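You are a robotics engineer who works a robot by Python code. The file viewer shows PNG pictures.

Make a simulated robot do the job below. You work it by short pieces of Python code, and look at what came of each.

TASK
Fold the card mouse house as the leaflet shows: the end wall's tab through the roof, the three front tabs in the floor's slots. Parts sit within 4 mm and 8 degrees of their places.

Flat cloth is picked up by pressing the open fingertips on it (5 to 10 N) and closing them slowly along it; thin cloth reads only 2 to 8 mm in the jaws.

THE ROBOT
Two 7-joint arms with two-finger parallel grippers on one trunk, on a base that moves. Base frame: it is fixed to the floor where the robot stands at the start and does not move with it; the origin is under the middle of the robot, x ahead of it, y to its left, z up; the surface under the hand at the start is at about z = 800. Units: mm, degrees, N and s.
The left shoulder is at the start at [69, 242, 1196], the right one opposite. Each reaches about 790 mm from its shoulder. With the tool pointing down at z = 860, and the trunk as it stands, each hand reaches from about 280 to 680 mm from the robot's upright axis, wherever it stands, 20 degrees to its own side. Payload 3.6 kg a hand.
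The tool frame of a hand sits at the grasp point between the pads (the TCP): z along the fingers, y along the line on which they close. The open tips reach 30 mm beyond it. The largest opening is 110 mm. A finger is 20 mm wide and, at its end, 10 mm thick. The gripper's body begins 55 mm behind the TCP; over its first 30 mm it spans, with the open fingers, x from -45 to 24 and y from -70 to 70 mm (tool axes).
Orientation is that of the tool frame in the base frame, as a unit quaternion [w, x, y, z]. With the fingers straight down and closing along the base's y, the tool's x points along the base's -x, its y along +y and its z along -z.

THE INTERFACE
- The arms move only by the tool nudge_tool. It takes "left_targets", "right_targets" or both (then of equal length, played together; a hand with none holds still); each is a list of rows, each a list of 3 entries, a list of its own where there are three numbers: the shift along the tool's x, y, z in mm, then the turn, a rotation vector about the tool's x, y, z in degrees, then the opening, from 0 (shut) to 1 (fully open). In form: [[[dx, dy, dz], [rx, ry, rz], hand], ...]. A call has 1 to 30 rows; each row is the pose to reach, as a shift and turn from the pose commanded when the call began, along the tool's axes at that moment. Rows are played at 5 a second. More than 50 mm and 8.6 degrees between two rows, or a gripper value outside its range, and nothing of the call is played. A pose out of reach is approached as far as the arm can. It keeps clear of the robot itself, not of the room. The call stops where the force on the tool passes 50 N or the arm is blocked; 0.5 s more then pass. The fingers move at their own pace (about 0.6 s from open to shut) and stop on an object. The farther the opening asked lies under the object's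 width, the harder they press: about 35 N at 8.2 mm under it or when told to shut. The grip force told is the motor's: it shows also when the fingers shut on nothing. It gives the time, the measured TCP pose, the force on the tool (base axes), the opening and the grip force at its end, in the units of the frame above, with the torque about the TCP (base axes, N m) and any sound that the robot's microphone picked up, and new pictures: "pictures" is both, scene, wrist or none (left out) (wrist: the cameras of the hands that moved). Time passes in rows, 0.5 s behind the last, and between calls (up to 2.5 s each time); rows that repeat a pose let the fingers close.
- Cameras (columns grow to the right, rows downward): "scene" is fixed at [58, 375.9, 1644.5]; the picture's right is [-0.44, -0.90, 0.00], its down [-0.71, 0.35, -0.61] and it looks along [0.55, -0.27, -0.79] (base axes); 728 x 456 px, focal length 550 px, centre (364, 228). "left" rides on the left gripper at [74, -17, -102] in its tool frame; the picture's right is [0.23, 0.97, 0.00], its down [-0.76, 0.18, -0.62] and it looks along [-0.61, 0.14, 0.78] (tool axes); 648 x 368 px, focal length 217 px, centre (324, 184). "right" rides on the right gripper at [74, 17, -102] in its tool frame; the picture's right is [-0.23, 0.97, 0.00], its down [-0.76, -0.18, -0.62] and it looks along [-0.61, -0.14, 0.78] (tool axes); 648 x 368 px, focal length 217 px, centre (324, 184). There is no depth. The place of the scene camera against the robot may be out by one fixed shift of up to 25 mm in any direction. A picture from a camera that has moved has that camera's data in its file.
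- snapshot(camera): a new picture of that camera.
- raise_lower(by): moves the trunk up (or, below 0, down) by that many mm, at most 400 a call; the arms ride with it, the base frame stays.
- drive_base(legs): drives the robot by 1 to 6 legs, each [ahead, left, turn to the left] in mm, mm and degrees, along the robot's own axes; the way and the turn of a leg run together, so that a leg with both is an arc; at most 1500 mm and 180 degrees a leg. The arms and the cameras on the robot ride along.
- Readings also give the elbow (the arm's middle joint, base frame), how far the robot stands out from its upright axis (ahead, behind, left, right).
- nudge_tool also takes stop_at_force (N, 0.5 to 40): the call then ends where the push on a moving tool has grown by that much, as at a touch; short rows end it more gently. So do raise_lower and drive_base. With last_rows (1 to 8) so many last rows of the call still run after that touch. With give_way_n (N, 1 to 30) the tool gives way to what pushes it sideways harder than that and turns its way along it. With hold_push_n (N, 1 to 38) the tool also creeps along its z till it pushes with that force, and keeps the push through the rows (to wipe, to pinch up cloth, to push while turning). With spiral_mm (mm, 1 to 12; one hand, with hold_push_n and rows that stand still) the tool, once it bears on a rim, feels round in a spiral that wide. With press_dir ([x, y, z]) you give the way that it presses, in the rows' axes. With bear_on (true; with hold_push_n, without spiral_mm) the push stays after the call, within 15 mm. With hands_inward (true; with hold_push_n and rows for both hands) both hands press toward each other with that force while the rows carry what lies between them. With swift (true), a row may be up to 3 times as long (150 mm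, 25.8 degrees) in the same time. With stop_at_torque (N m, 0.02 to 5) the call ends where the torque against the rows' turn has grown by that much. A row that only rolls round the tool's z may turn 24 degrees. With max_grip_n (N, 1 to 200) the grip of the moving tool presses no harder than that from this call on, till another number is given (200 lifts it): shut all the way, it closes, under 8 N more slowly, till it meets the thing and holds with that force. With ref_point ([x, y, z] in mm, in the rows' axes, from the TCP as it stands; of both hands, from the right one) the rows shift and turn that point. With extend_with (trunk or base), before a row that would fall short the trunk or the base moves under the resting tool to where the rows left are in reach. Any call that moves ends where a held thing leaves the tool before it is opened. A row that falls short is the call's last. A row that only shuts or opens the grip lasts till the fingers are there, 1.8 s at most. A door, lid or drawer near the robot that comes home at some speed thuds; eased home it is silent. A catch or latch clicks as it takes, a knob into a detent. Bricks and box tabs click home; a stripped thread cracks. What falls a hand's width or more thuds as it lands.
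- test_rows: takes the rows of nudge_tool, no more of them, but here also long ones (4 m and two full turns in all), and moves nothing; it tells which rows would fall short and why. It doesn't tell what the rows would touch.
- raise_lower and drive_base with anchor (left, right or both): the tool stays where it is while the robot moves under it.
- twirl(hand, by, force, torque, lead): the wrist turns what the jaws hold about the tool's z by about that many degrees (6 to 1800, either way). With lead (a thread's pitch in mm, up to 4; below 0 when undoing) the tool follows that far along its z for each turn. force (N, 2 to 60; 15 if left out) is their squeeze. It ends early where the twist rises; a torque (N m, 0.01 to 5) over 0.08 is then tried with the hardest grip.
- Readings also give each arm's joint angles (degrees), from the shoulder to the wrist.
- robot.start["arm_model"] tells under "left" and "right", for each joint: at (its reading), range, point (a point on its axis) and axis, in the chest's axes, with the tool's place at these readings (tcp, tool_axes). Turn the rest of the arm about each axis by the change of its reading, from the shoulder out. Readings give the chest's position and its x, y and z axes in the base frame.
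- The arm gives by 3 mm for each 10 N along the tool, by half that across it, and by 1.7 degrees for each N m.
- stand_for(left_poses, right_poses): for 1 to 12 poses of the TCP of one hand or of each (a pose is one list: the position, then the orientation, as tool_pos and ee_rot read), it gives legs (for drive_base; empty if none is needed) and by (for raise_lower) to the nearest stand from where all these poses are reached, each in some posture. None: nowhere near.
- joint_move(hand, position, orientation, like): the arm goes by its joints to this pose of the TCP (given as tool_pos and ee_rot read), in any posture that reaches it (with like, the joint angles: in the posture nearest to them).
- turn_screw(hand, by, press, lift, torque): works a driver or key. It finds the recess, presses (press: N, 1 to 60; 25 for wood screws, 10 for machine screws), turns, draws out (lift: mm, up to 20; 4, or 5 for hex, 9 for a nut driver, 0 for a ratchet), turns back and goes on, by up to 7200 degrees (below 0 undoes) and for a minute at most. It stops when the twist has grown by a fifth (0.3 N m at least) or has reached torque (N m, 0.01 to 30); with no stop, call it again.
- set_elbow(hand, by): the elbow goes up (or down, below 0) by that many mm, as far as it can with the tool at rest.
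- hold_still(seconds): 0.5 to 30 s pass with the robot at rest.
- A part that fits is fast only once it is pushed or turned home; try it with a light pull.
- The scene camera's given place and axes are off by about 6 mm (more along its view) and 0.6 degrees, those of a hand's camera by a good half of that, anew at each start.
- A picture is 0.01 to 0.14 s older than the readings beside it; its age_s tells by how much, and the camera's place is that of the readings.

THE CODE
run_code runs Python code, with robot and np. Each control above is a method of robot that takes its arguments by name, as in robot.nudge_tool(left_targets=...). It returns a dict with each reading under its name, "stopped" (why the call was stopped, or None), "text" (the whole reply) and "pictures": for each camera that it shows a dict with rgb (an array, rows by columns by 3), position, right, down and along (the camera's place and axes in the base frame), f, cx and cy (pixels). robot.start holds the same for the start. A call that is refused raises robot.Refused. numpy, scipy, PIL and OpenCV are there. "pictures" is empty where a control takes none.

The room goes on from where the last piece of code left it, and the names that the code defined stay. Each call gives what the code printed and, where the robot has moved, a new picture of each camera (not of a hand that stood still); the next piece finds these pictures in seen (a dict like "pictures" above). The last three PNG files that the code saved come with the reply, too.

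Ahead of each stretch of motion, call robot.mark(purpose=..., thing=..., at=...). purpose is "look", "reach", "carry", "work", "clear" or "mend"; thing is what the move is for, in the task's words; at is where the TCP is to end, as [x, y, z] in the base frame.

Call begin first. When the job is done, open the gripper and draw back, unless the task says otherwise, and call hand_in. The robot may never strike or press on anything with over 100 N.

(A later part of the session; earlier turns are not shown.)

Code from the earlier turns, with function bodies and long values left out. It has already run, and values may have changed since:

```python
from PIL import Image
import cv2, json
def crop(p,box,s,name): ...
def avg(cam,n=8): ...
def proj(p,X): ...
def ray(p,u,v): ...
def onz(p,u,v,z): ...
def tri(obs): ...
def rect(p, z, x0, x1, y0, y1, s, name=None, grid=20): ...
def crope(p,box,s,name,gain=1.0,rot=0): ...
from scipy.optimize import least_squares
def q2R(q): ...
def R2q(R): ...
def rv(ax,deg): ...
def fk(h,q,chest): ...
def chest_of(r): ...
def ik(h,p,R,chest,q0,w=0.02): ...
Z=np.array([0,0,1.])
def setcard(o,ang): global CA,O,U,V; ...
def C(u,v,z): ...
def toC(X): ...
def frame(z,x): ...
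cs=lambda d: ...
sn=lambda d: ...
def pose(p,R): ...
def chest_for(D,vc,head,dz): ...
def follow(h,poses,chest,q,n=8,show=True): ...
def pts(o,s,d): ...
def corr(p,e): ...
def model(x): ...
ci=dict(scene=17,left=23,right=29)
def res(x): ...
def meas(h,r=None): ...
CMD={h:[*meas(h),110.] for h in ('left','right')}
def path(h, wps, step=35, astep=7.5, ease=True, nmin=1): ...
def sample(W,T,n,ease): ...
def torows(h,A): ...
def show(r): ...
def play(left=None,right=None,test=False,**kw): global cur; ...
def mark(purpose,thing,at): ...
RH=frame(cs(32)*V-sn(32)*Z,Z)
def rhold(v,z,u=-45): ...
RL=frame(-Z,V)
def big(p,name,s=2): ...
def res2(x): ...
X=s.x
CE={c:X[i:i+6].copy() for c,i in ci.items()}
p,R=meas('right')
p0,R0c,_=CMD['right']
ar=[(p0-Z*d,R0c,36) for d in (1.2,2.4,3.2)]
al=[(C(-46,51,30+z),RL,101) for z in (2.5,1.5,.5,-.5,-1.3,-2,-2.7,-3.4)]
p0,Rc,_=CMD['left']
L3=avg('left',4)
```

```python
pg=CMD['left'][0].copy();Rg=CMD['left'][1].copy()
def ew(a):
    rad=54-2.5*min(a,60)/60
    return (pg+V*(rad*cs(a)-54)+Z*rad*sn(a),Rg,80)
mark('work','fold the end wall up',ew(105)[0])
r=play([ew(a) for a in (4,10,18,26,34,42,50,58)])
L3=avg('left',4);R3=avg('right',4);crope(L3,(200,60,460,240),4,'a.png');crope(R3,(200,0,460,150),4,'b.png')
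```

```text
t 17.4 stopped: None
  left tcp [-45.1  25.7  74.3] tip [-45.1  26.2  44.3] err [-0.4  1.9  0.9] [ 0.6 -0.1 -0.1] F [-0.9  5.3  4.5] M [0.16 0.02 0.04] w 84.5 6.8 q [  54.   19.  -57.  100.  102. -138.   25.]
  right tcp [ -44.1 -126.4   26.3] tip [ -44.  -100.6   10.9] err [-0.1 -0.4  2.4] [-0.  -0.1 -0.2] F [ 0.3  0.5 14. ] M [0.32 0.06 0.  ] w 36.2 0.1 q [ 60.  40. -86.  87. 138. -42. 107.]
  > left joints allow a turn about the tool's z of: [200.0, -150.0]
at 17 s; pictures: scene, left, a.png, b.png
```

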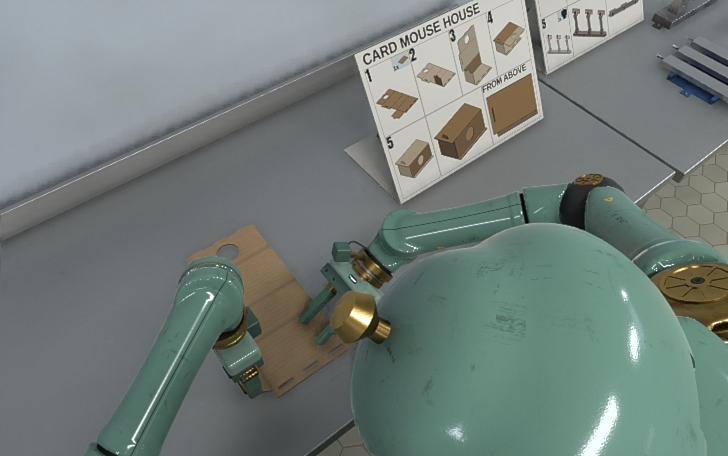

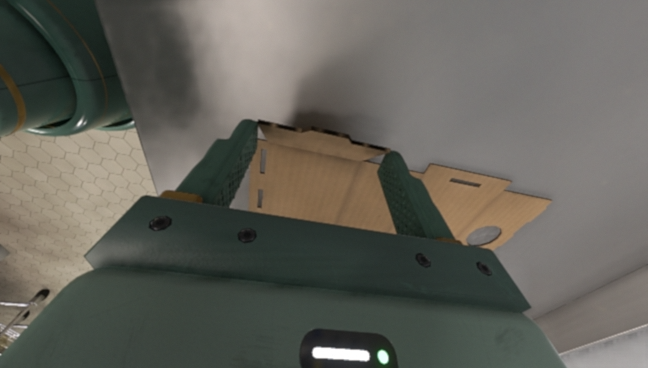

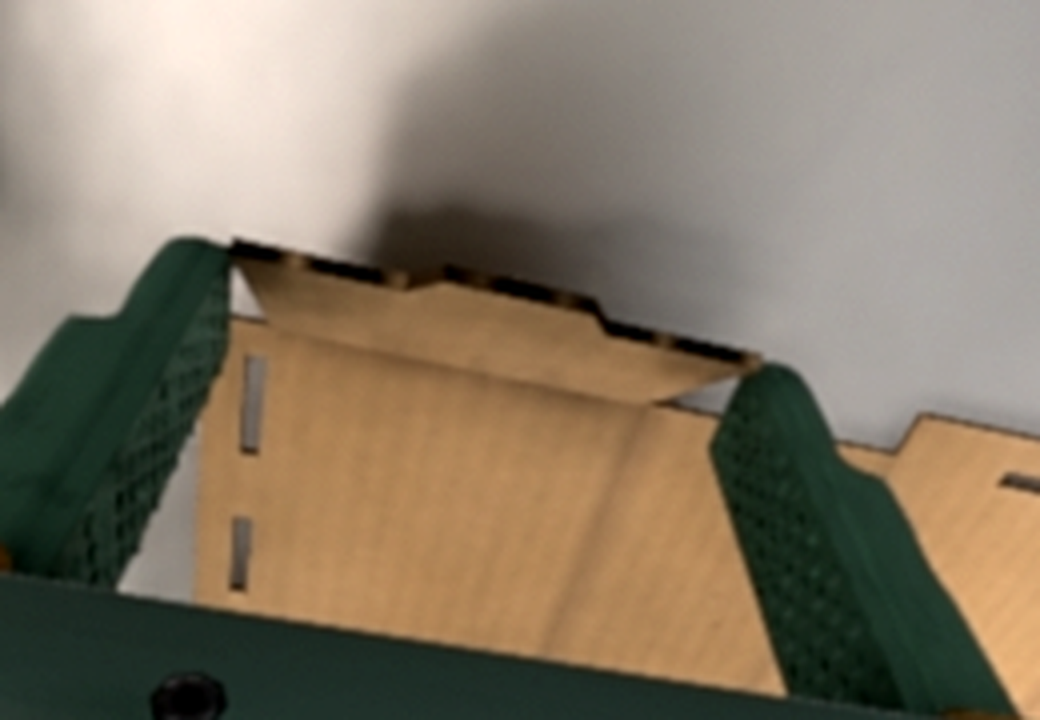

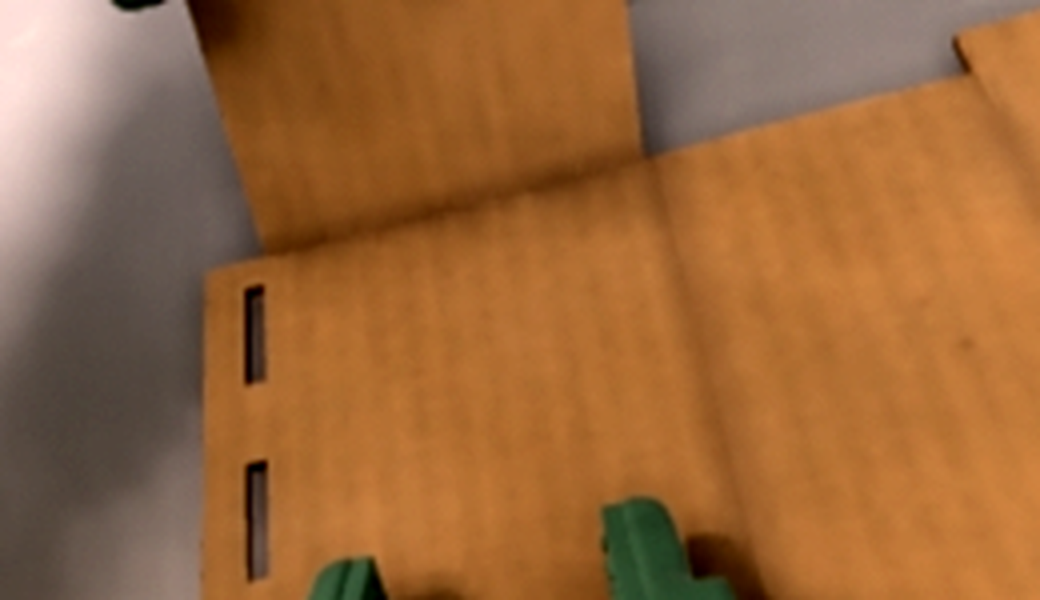

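```python
G=dict(W=140,Dp=90,H=64,lip=12,eh=62.3,eg=2.4,ov=11,tab=11.2,t=2.0)
def panels(a,pose=(0,0,0,0)):
    # a: end wall, back, roof, front (deg). returns name->(origin,e1,e2,n(inner),outlines) in base frame
    W,Dp,H,lip,eh,eg,ov,tab,t=[G[k] for k in 'W Dp H lip eh eg ov tab t'.split()]
    Rz=rv(Z,pose[2]);u,v=Rz@U,Rz@V;z=Z
    if len(pose)>4:
        Rt=rv(U,pose[4])@rv(V,pose[5]);u,v,z=Rt@u,Rt@v,Rt@Z
    o=C(pose[0],pose[1],t/2+pose[3])
    box=lambda a0,a1,b0,b1:[(a0,b0),(a1,b0),(a1,b1),(a0,b1)]
    P={}
    P['floor']=(o,u,v,z,[box(-Dp-lip,0,-W,0)]+[box(-Dp-2.2,-Dp+2.2,c-14,c+14) for c in (-22,-70,-118)])
    m=-Dp/2
    P['end']=(o,cs(a[0])*v+sn(a[0])*z,u,-sn(a[0])*v+cs(a[0])*z,[[(0,-eg),(eh,-eg),(eh,m+16),(eh+tab,m+11),(eh+tab,m-11),(eh,m-16),(eh,-Dp+eg),(0,-Dp+eg)]])
    d=lambda b:(cs(b)*u+sn(b)*z,-sn(b)*u+cs(b)*z)
    e,n=d(a[1]);P['back']=(o,e,v,n,[box(0,H,-W,0)]);o2=o+H*e
    e,n=d(a[1]+a[2]);P['roof']=(o2,e,v,n,[box(0,Dp,-W,ov),box(Dp/2-17.5,Dp/2+17.5,-2,2)]);o3=o2+Dp*e
    e,n=d(a[1]+a[2]+a[3]);h=H-1.5
    ol=[(0,0),(h,0)]
    for c in (-22,-70,-118): ol+=[(h,c+13),(h+2,c+11),(h+2,c-11),(h,c-13)]
    ol+=[(h,-W),(0,-W)]
    P['front']=(o3,e,v,n,[ol,[(H/2+20*cs(b),-W/2+20*sn(b)) for b in range(0,360,30)]])
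    return P
def pp(P,name,a,b,side=1):
    o,e1,e2,n,_=P[name];return o+a*e1+b*e2+side*G['t']/2*n
def overlay(p,cam,a,pose,box,s,name,sides=(1,),only=None):
    q=corr(p,CE[cam]);P=panels(a,pose)
    arr=p['rgb'][box[1]:box[3],box[0]:box[2]].astype(float);lo,hi=np.percentile(arr,.5),np.percentile(arr,99.8)
    im=Image.fromarray((np.clip((arr-lo)/(hi-lo),0,1)**.8*255).astype(np.uint8));im=np.array(im.resize((im.width*s,im.height*s),Image.LANCZOS))
    for k,v in P.items():
        if only and k not in only: continue
        for ol in v[4]:
            for sd_ in sides:
                Xs=np.array([pp(P,k,x,y,sd_) for x,y in ol])
                for i in range(len(Xs)):
                    A_,B_=Xs[i],Xs[(i+1)%len(Xs)];za,zb=(A_-q['position'])@q['along'],(B_-q['position'])@q['along']
                    if za<10 and zb<10: continue
                    if za<10: A_=A_+(B_-A_)*(10-za)/(zb-za)
                    elif zb<10: B_=B_+(A_-B_)*(10-zb)/(za-zb)
                    uv=((proj(q,[A_,B_])-box[:2])*s-.5)*16
                    cv2.line(im,tuple(int(x) for x in uv[0]),tuple(int(x) for x in uv[1]),(0,255,255) if sd_>0 else (255,0,255),1,cv2.LINE_AA,4)
    Image.fromarray(im).save(name)
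def fit(obs,a0,pose0,fa=(),fp=()):
    # obs: (cam,pic,panel,a,b,side,u,v)
    def un(x):
        a=list(a0);po=list(pose0)
        for i,k in enumerate(fa):a[k]=x[i]
        for i,k in enumerate(fp):po[k]=x[len(fa)+i]
        return a,po
    def f(x):
        P=panels(*un(x));return np.concatenate([proj(corr(p,CE[c]),pp(P,k,x1,x2,sd_))-[u,v] for c,p,k,x1,x2,sd_,u,v in obs])
    s=least_squares(f,[a0[k] for k in fa]+[pose0[k] for k in fp]);a,po=un(s.x)
    print('angles',np.round(a,1),'pose',np.round(po,1),'res',s.fun.round(1));return a,po
overlay(L3,'left',(55,0,0,0),(0,0,0,0),(200,90,560,260),4,'a.png')
overlay(R3,'right',(55,0,0,0),(0,0,0,0),(220,0,648,220),3,'b.png')
overlay(seen['scene'],'scene',(55,0,0,0),(0,0,0,0),(170,210,370,430),5,'c.png')
```

```text
at 17 s; pictures: a.png, b.png, c.png
```

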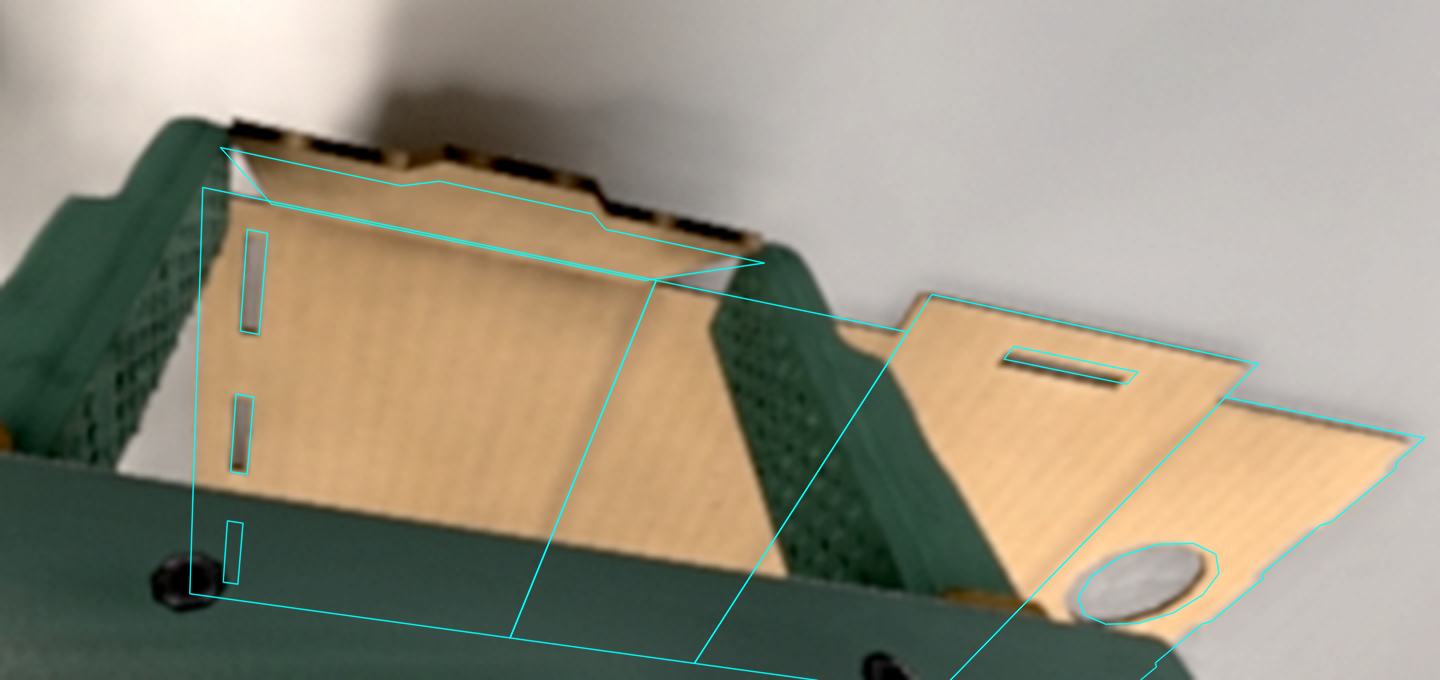

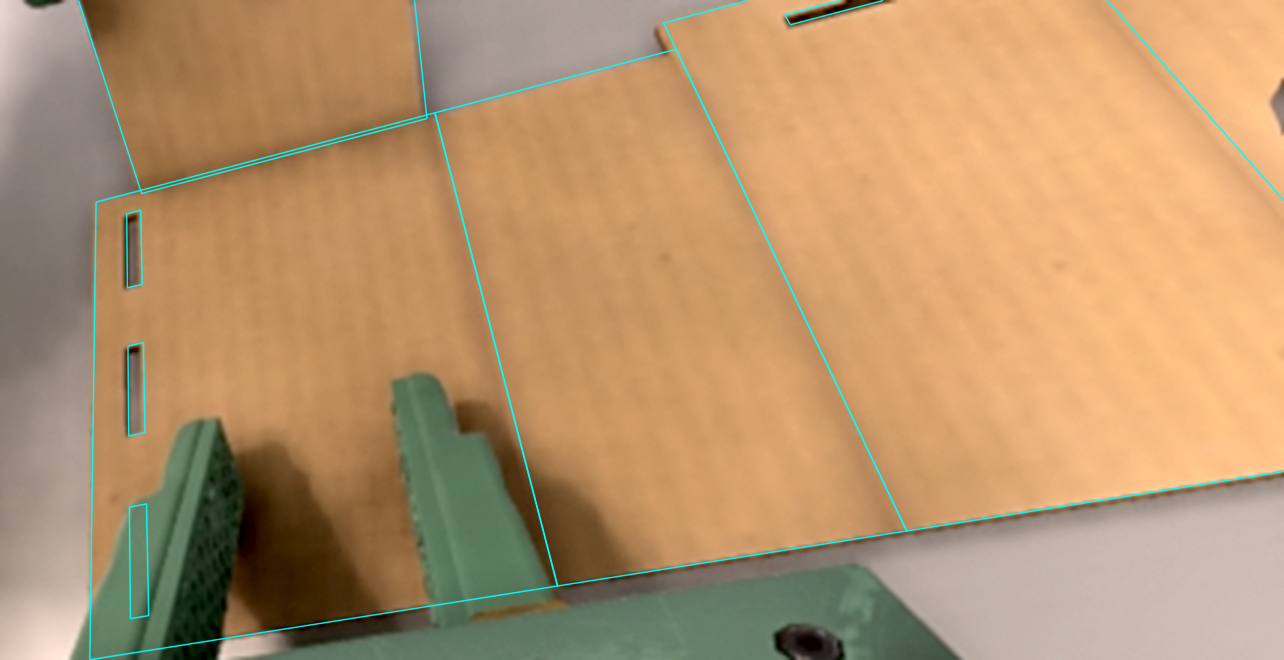

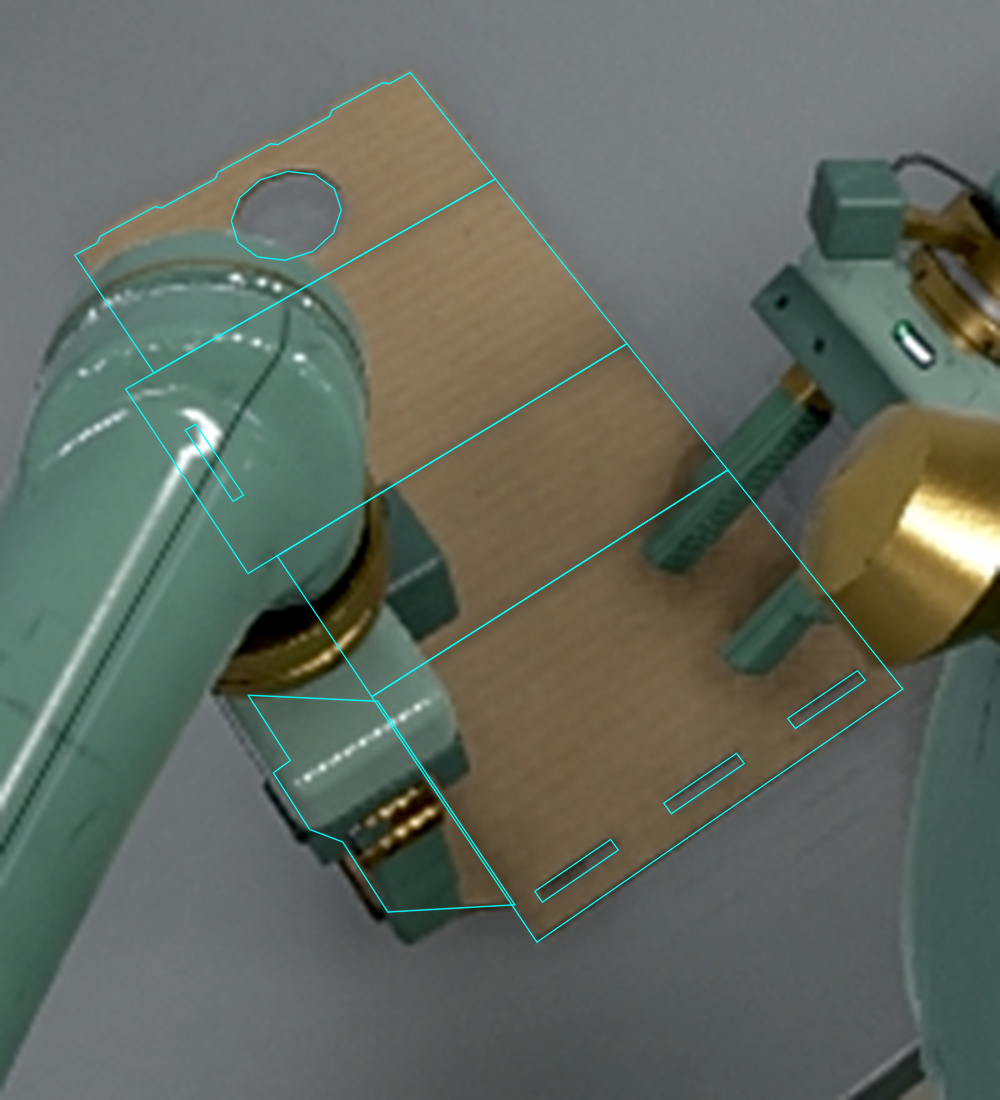

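```python
def ew2(a,w=80,rad=56.2):
    return (C(-45.0,rad*cs(a)-8.3,1+rad*sn(a)-1.5+30),Rg,w)
print(toC(ew2(52.6)[0]))
mark('work','fold the end wall up',ew2(105)[0])
r=play([ew2(a) for a in (58,66,74,82,90,97,102,105)])
L4=avg('left',4);R4=avg('right',4)
mark('clear','end wall',ew2(105)[0])
r=play([ew2(105,100)])
L5=avg('left',4);R5=avg('right',4)
overlay(L4,'left',(105,0,0,0),(0,0,0,0),(200,60,560,260),4,'a.png',sides=(-1,),only=['end'])
overlay(L5,'left',(90,0,0,0),(0,0,0,0),(200,60,560,260),4,'b.png',sides=(-1,),only=['end'])
overlay(R5,'right',(90,0,0,0),(0,0,0,0),(220,0,648,220),3,'c.png')
```

```text
[-45.          25.83452219  74.14610167]
t 19.4 stopped: None
  left tcp [-44.7 -22.6  83.9] tip [-44.7 -22.4  53.9] err [0.3 0.2 0.1] [0.3 0.1 0. ] F [2.2 2.4 1.4] M [ 0.07 -0.04  0.02] w 84.1 5.4 q [  57.   12.  -60.   95.  103. -139.   29.]
  right tcp [ -44.2 -126.7   26.3] tip [ -44.1 -100.9   10.9] err [-0.1 -0.7  2.4] [ 0.1  0.  -0.2] F [-0.6 -0.4 14.8] M [0.29 0.08 0.04] w 36.2 0.0 q [ 60.  40. -86.  88. 138. -42. 107.]
  > left joints allow a turn about the tool's z of: [210.0, -150.0]
t 20.0 stopped: None
  left tcp [-45.5 -23.9  83.6] tip [-45.5 -23.7  53.6] err [-0.5 -1.  -0.2] [ 0.1  0.1 -0.1] F [-0.4  0.4  0. ] M [0.02 0.03 0.02] w 100.4 0.1 q [  56.   12.  -60.   95.  102. -139.   29.]
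  right tcp [ -44.2 -126.7   26.3] tip [ -44.1 -100.9   10.9] err [-0.1 -0.7  2.4] [ 0.1  0.  -0.2] F [ 0.2 -0.  13.5] M [0.32 0.06 0.03] w 36.2 0.0 q [ 60.  40. -86.  87. 138. -42. 107.]
  > left_mean force: [0.69, 0.37, 0.92]
  > right_mean force: [-0.51, 0.27, 14.55]
  > left joints allow a turn about the tool's z of: [210.0, -150.0]
at 20 s; pictures: scene, left, a.png, b.png, c.png
```

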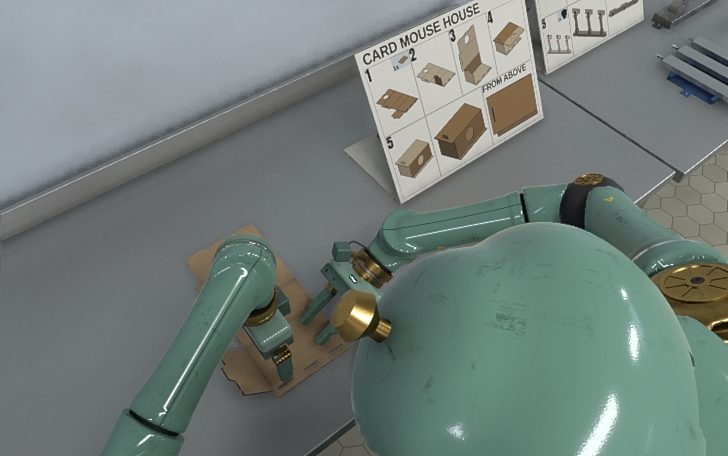

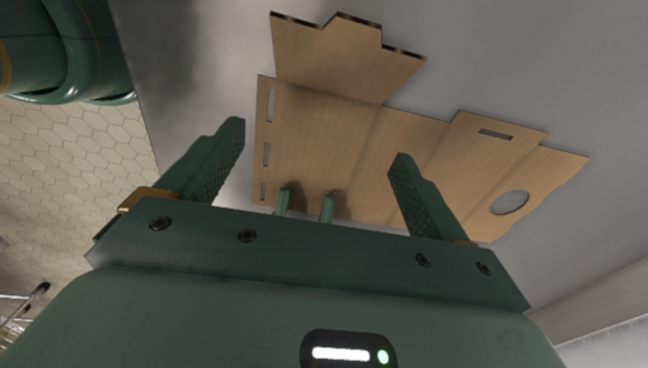

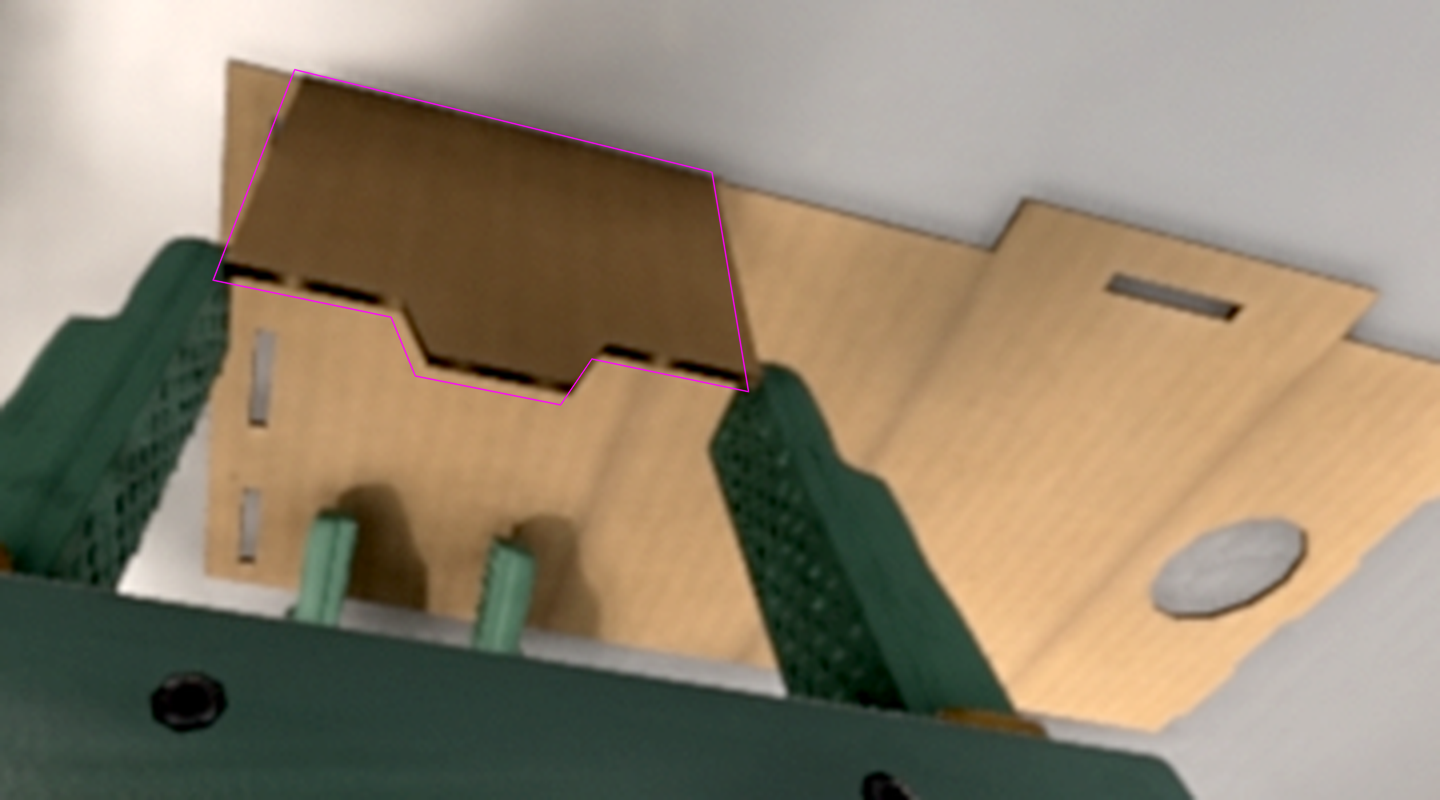

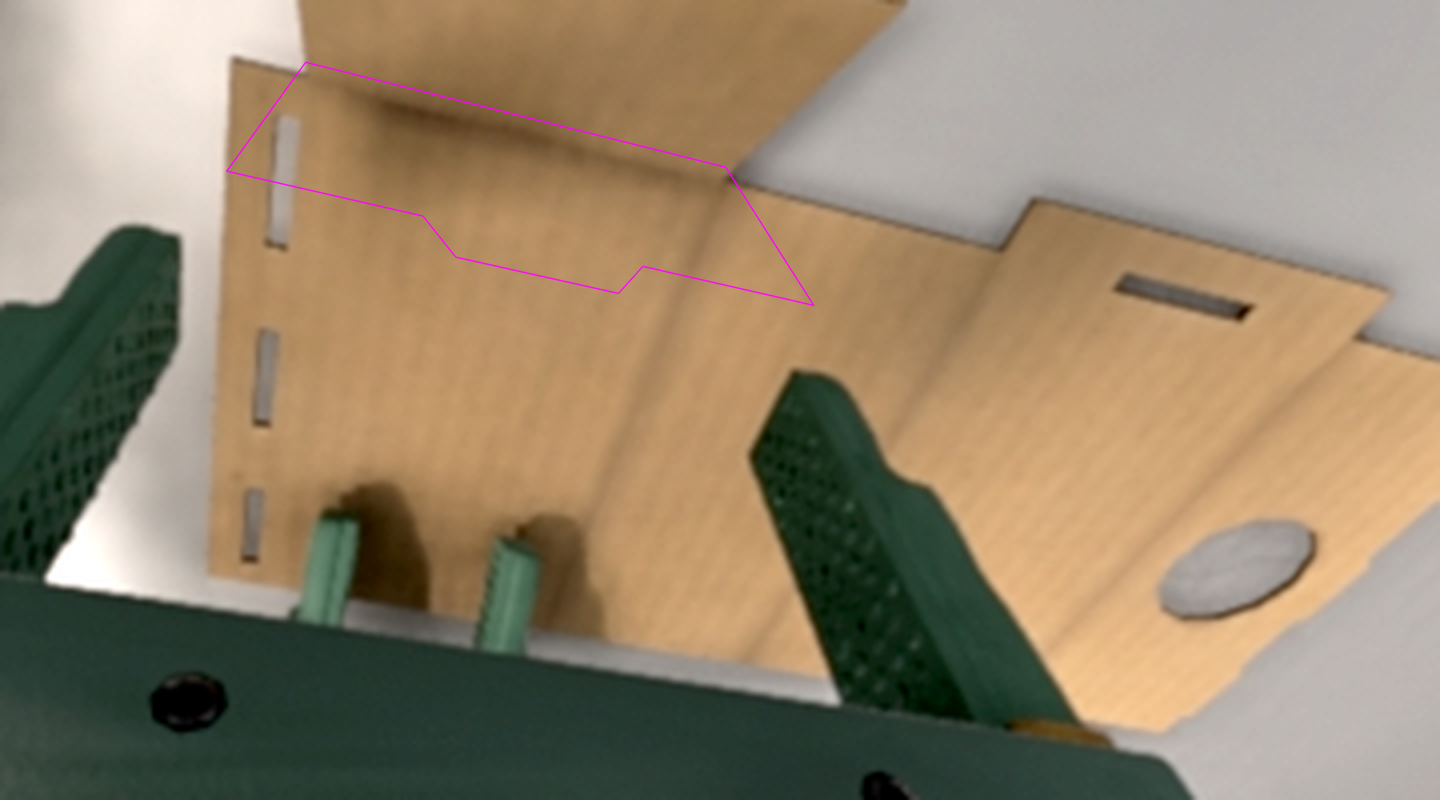

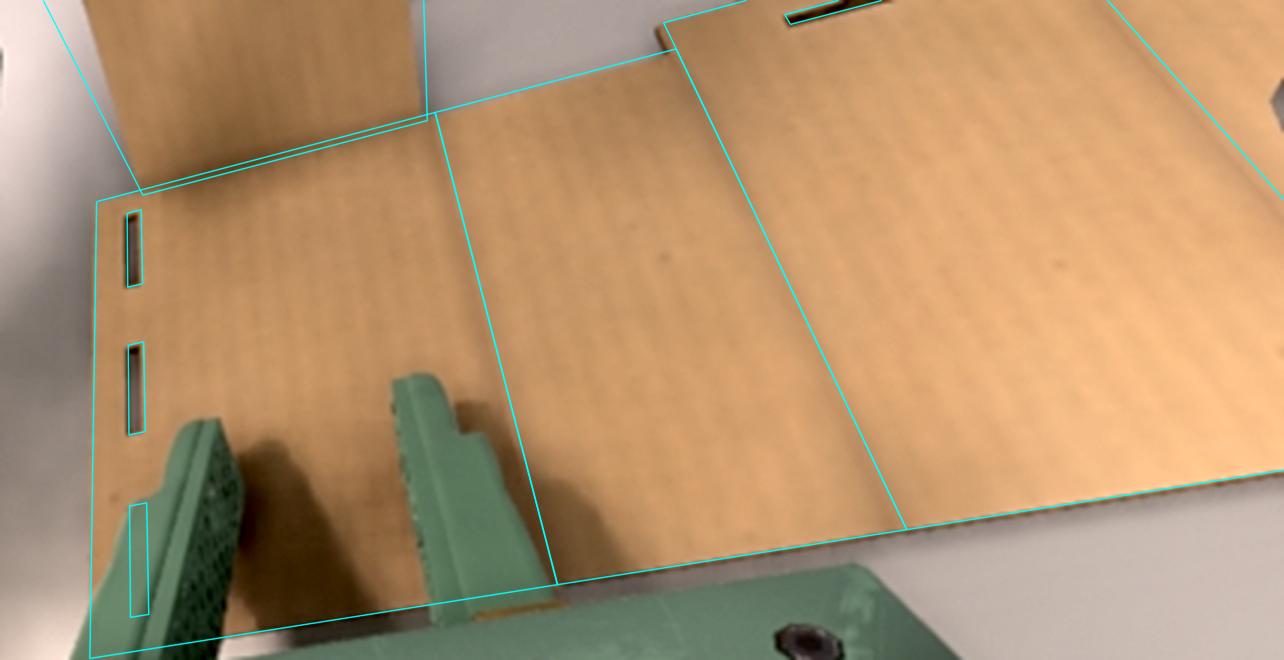

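```python
L6=avg('left',4)
fit([('left',L5,'end',62.3,-87.6,1,270,16.5),('left',L5,'end',62.3,-2.4,1,424,63)],(50,0,0,0),(0,0,0,0),fa=(0,))
fit([('left',L4,'end',62.3,-87.6,-1,200+223/4,60+262/4),('left',L4,'end',62.3,-2.4,-1,200+762/4,60+372/4)],(100,0,0,0),(0,0,0,0),fa=(0,))
overlay(L6,'left',(50,0,0,0),(0,0,0,0),(230,0,600,260),4,'a.png')
overlay(seen['scene'],'scene',(50,0,0,0),(0,0,0,0),(170,290,370,430),6,'c.png')
```

```text
angles [51.2  0.   0.   0. ] pose [0 0 0 0] res [-3.4  0.1  3.9 -0.1]
angles [101.5   0.    0.    0. ] pose [0 0 0 0] res [-2.6 -0.8 -0.7  0.7]
at 20 s; pictures: a.png, c.png
```

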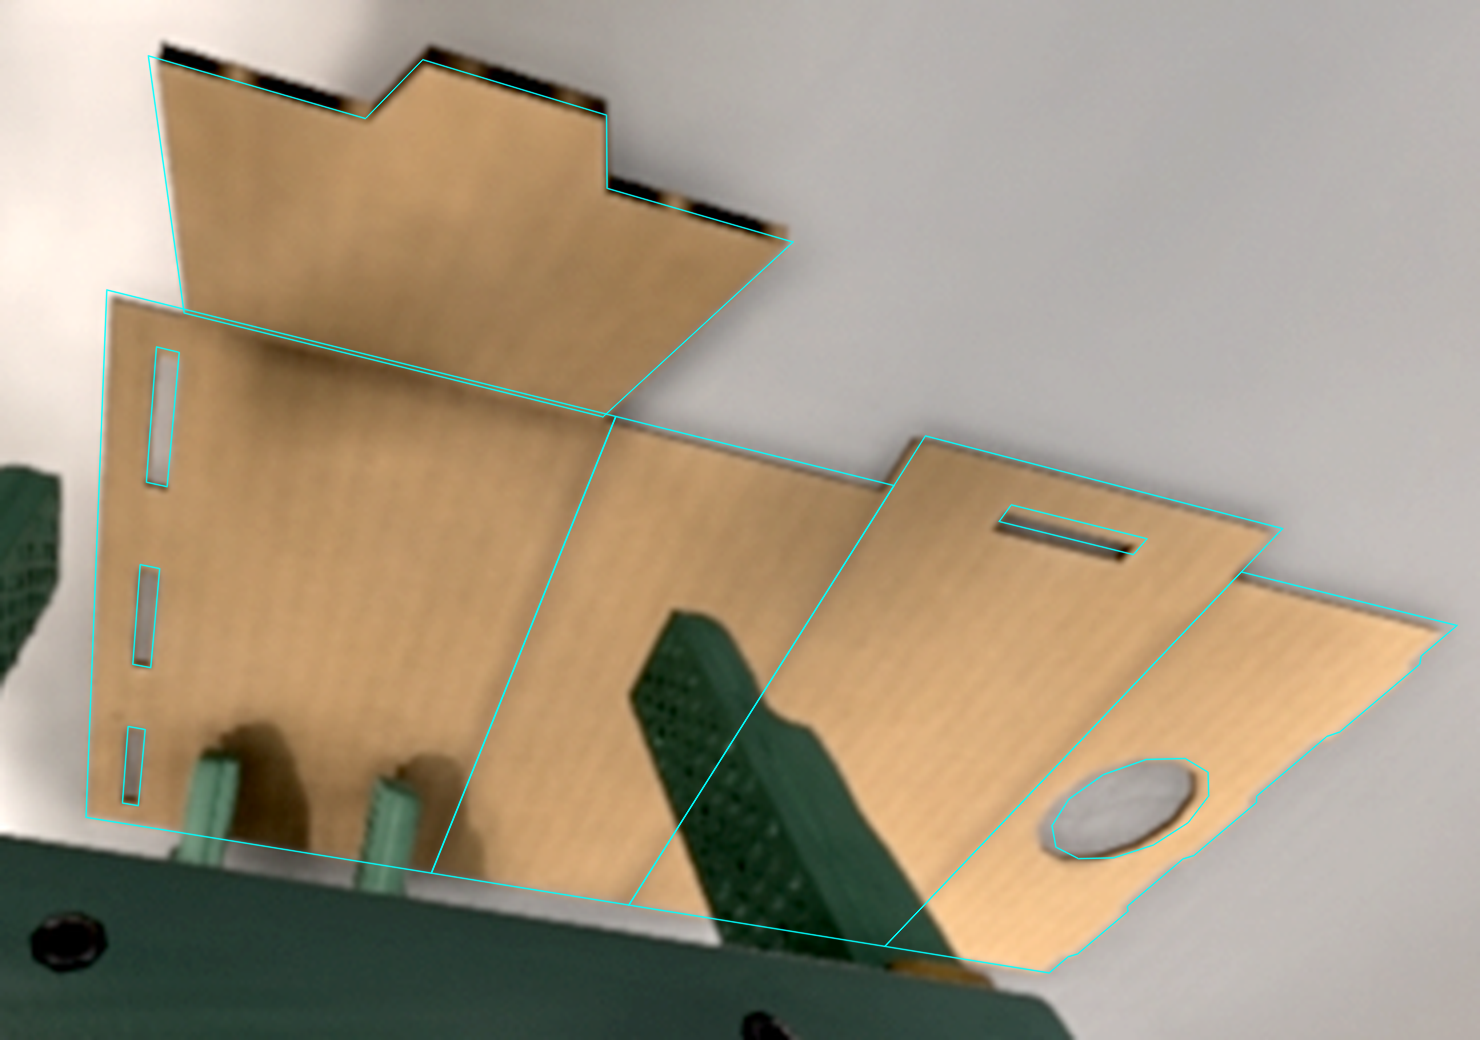

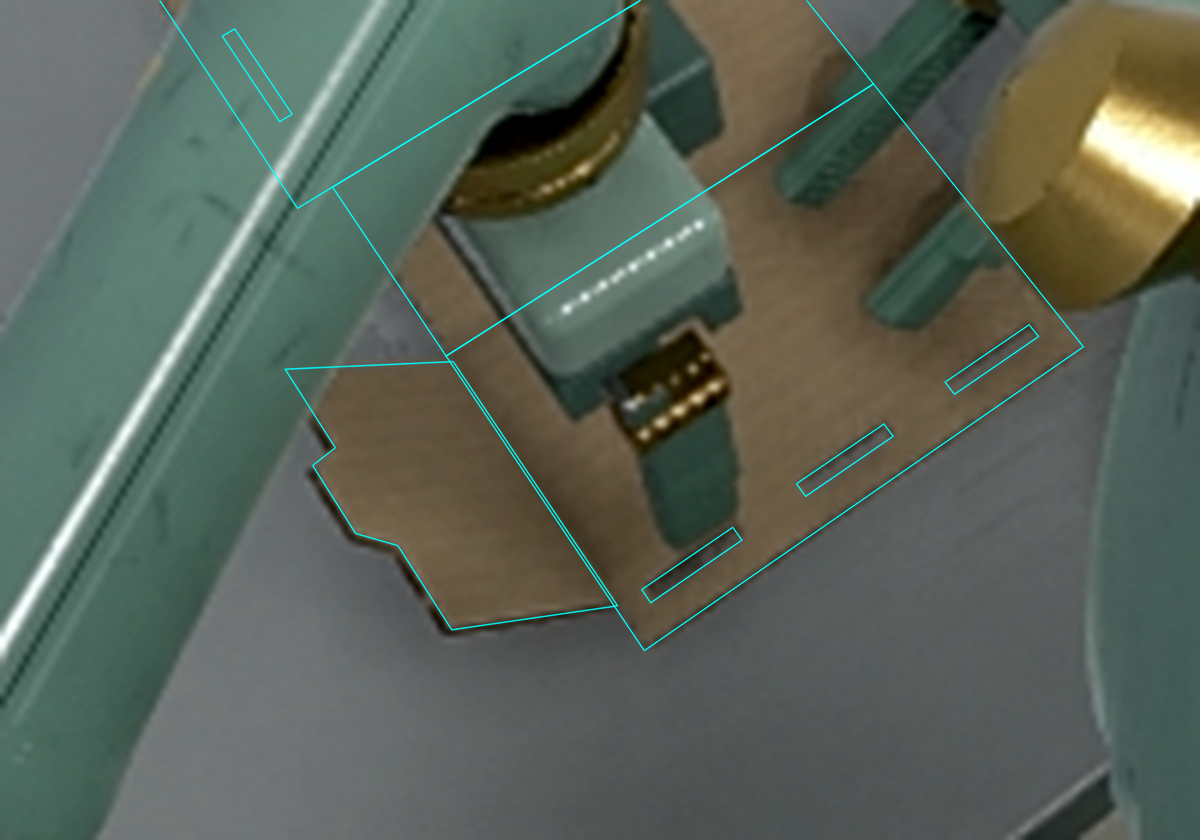

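```python
def ewp(a,w=50,ovl=10):
    # finger's inner side / lower corner pushes the end wall's outer face
    if a<=90: v,z=62.3*cs(a)+sn(a),1+62.3*sn(a)-cs(a)-ovl
    else: rr=62.3-ovl;v,z=rr*cs(a)+sn(a),1+rr*sn(a)-cs(a)
    return (C(-45,v+9.5,z+30),RL,w)
mark('reach','end wall',C(-45,55,68))
r=play([(C(-45,0,80),RL,100),(C(-45,35,73),RL,100),(C(-45,55,68),RL,96),(C(-45,55,68),RL,50)],max_grip_n=200)
mark('work','crease the end wall',ewp(140)[0])
r=play([ewp(a) for a in (50,60,72,84,96,108,120,130,137,140)])
L7=avg('left',4);R7=avg('right',4)
mark('work','ease the end wall back',ewp(68)[0])
r=play([ewp(a) for a in (134,122,108,94,82,72,66)])
L8=avg('left',4);R8=avg('right',4)
overlay(R7,'right',(140,0,0,0),(0,0,0,0),(200,0,500,200),4,'a.png',sides=(-1,),only=['end'])
overlay(L8,'left',(80,0,0,0),(0,0,0,0),(200,60,560,260),4,'b.png',sides=(-1,),only=['end'])
overlay(R8,'right',(80,0,0,0),(0,0,0,0),(200,0,500,200),4,'c.png')
```

```text
t 21.4 stopped: None
  left tcp [-45.6  56.6  69. ] tip [-45.6  56.6  39. ] err [-0.6  1.6  1. ] [-0.1 -0.1  0. ] F [0.  1.1 0.4] M [ 0.01 -0.    0.03] w 49.5 0.1 q [  50.   24.  -54.  102.  101. -137.   21.]
  right tcp [ -44.1 -126.7   26.3] tip [ -44.  -100.9   10.9] err [-0.  -0.7  2.4] [ 0.1  0.  -0.2] F [-0.1 -0.2 14.4] M [0.3  0.09 0.02] w 36.2 0.0 q [ 60.  40. -86.  87. 138. -42. 107.]
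  > left joints allow a turn about the tool's z of: [200.0, -150.0]
t 23.9 stopped: None
  left tcp [-46.9 -30.5  65.4] tip [-46.9 -30.5  35.4] err [-1.9 -0.6  0. ] [0. 0. 0.] F [0.5 1.2 1.4] M [0.01 0.01 0.  ] w 49.4 0.0 q [  54.   11.  -59.   93.   97. -136.   25.]
  right tcp [ -44.1 -126.7   26.3] tip [ -44.  -100.9   10.9] err [-0.  -0.7  2.4] [ 0.1  0.  -0.2] F [ 0.2  0.6 16.4] M [ 0.3   0.07 -0.03] w 36.2 0.2 q [ 60.  40. -86.  87. 138. -42. 107.]
  > left joints allow a turn about the tool's z of: [200.0, -150.0]
t 25.6 stopped: None
  left tcp [-45.3  35.9  77.3] tip [-45.3  35.9  47.3] err [-0.3  0.2 -0.2] [-0.1 -0.1  0. ] F [-0.8 -0.5  0.9] M [ 0.01 -0.04  0.01] w 49.7 0.1 q [  52.   21.  -55.  101.  103. -139.   24.]
  right tcp [ -44.1 -126.8   26.3] tip [ -44.1 -101.    10.9] err [-0.1 -0.8  2.4] [ 0.1  0.  -0.2] F [ 0.4 -0.6 14.6] M [0.32 0.11 0.04] w 36.2 0.1 q [ 60.  40. -86.  87. 138. -42. 107.]
  > left joints allow a turn about the tool's z of: [200.0, -150.0]
at 26 s; pictures: scene, left, a.png, b.png, c.png
```

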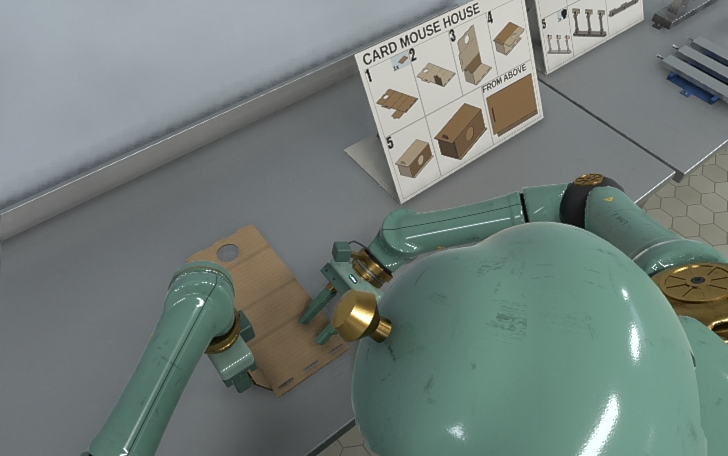

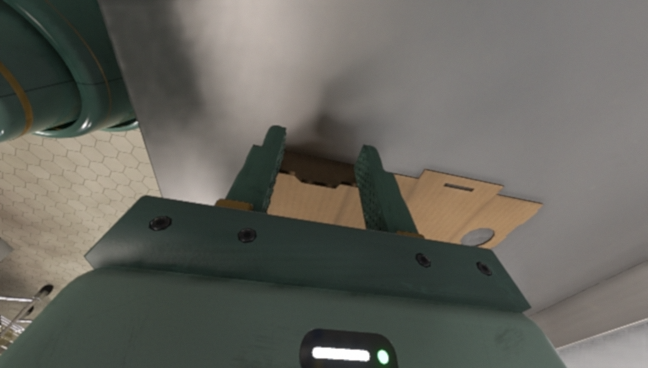

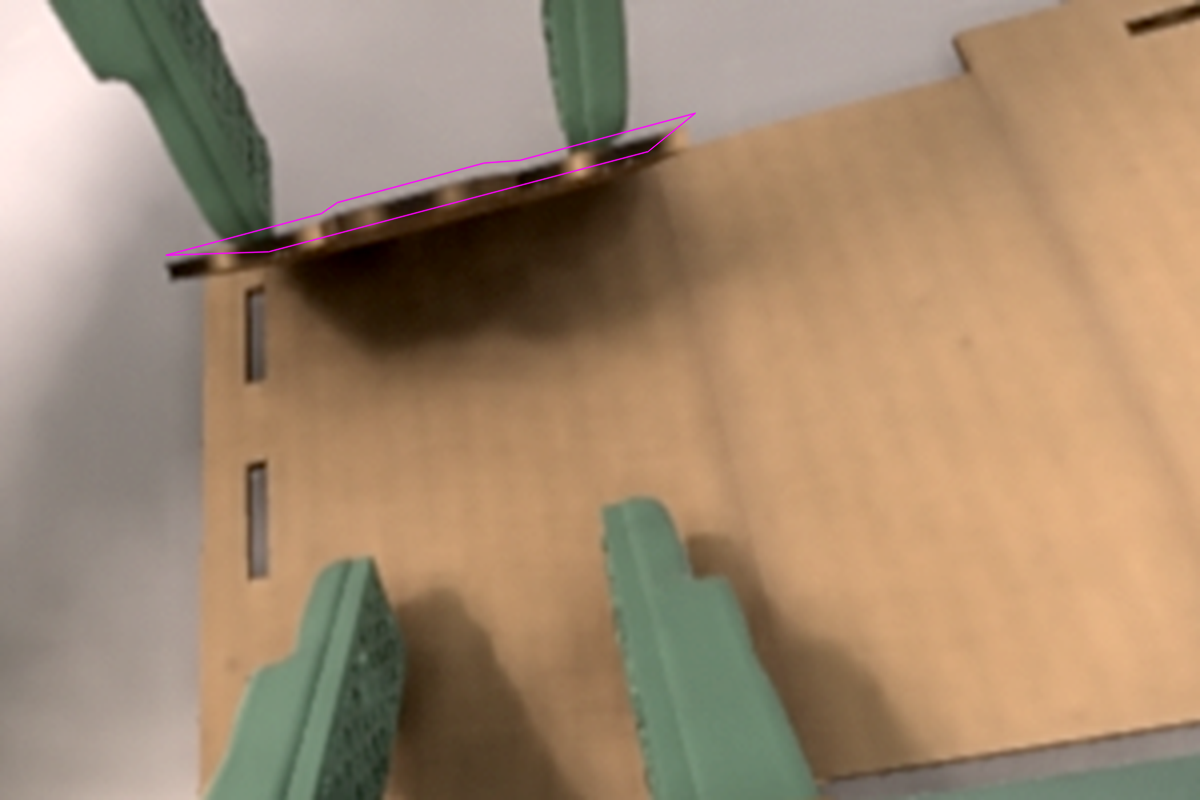

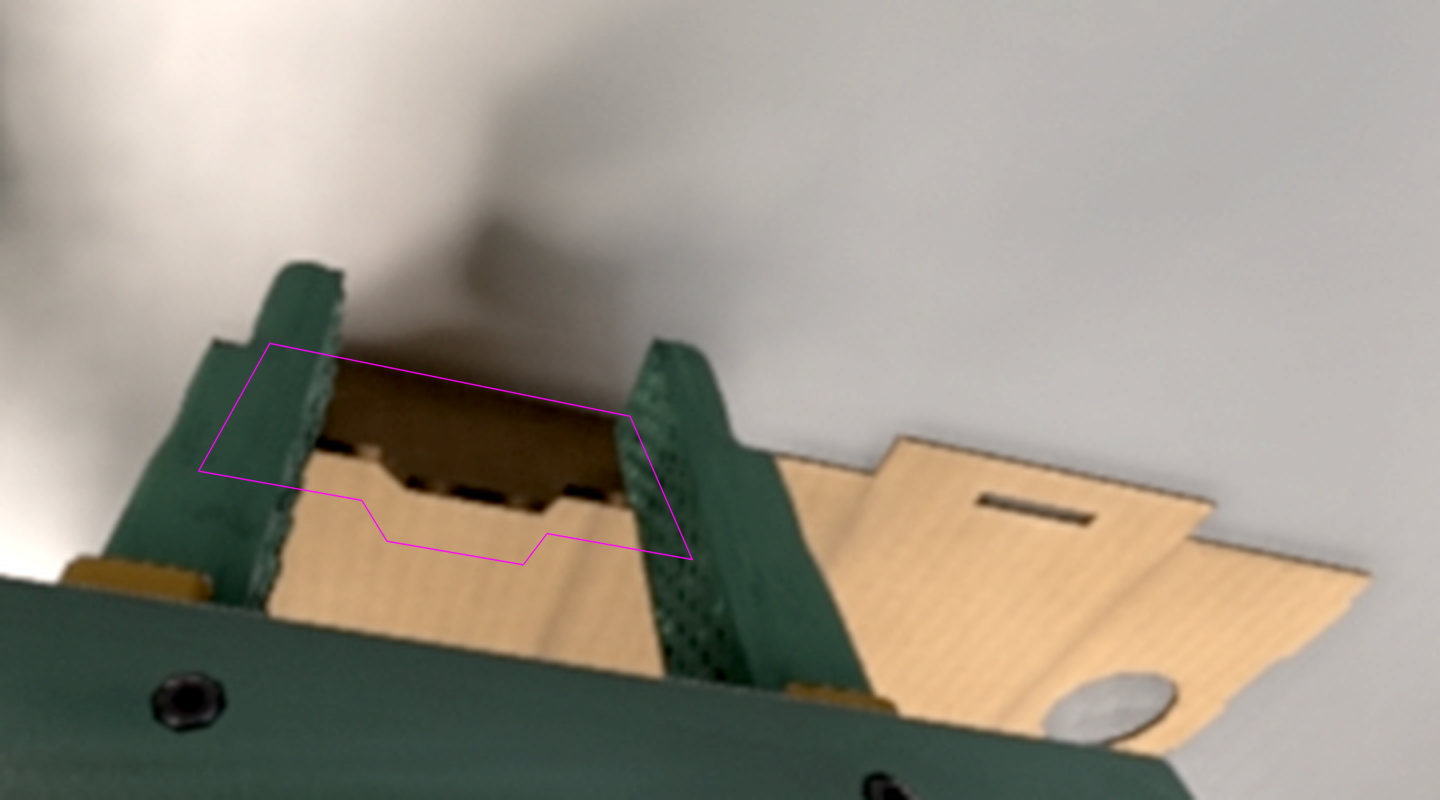

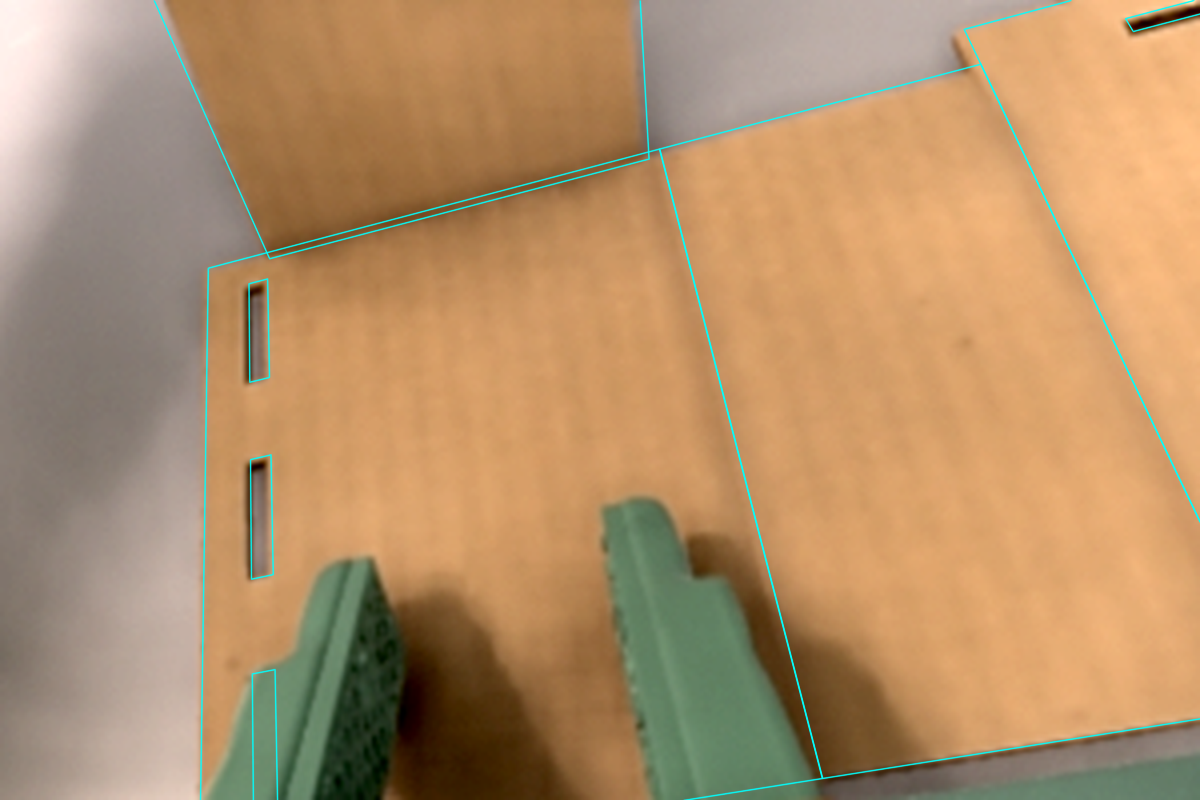

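```python
fit([('right',R7,'end',62.3,-87.6,-1,200+168/4,263/4),('right',R7,'end',62.3,-2.4,-1,200+688/4,127/4)],(140,0,0,0),(0,0,0,0),fa=(0,))
fit([('left',L8,'end',73.5,-56,1,200+405/4,60+488/4),('left',L8,'end',73.5,-34,1,200+545/4,60+513/4)],(70,0,0,0),(0,0,0,0),fa=(0,))
overlay(L7,'left',(141.5,0,0,0),(0,0,0,0),(200,40,560,240),4,'a.png',sides=(-1,),only=['end'])
overlay(L8,'left',(69,0,0,0),(0,0,0,0),(240,120,420,220),8,'b.png',sides=(1,),only=['end'])
```

```text
angles [141.3   0.    0.    0. ] pose [0 0 0 0] res [ 0.4  0.4  2.1 -0.7]
angles [70.9  0.   0.   0. ] pose [0 0 0 0] res [-1.7 -0.5 -1.8 -0.3]
at 26 s; pictures: a.png, b.png
```

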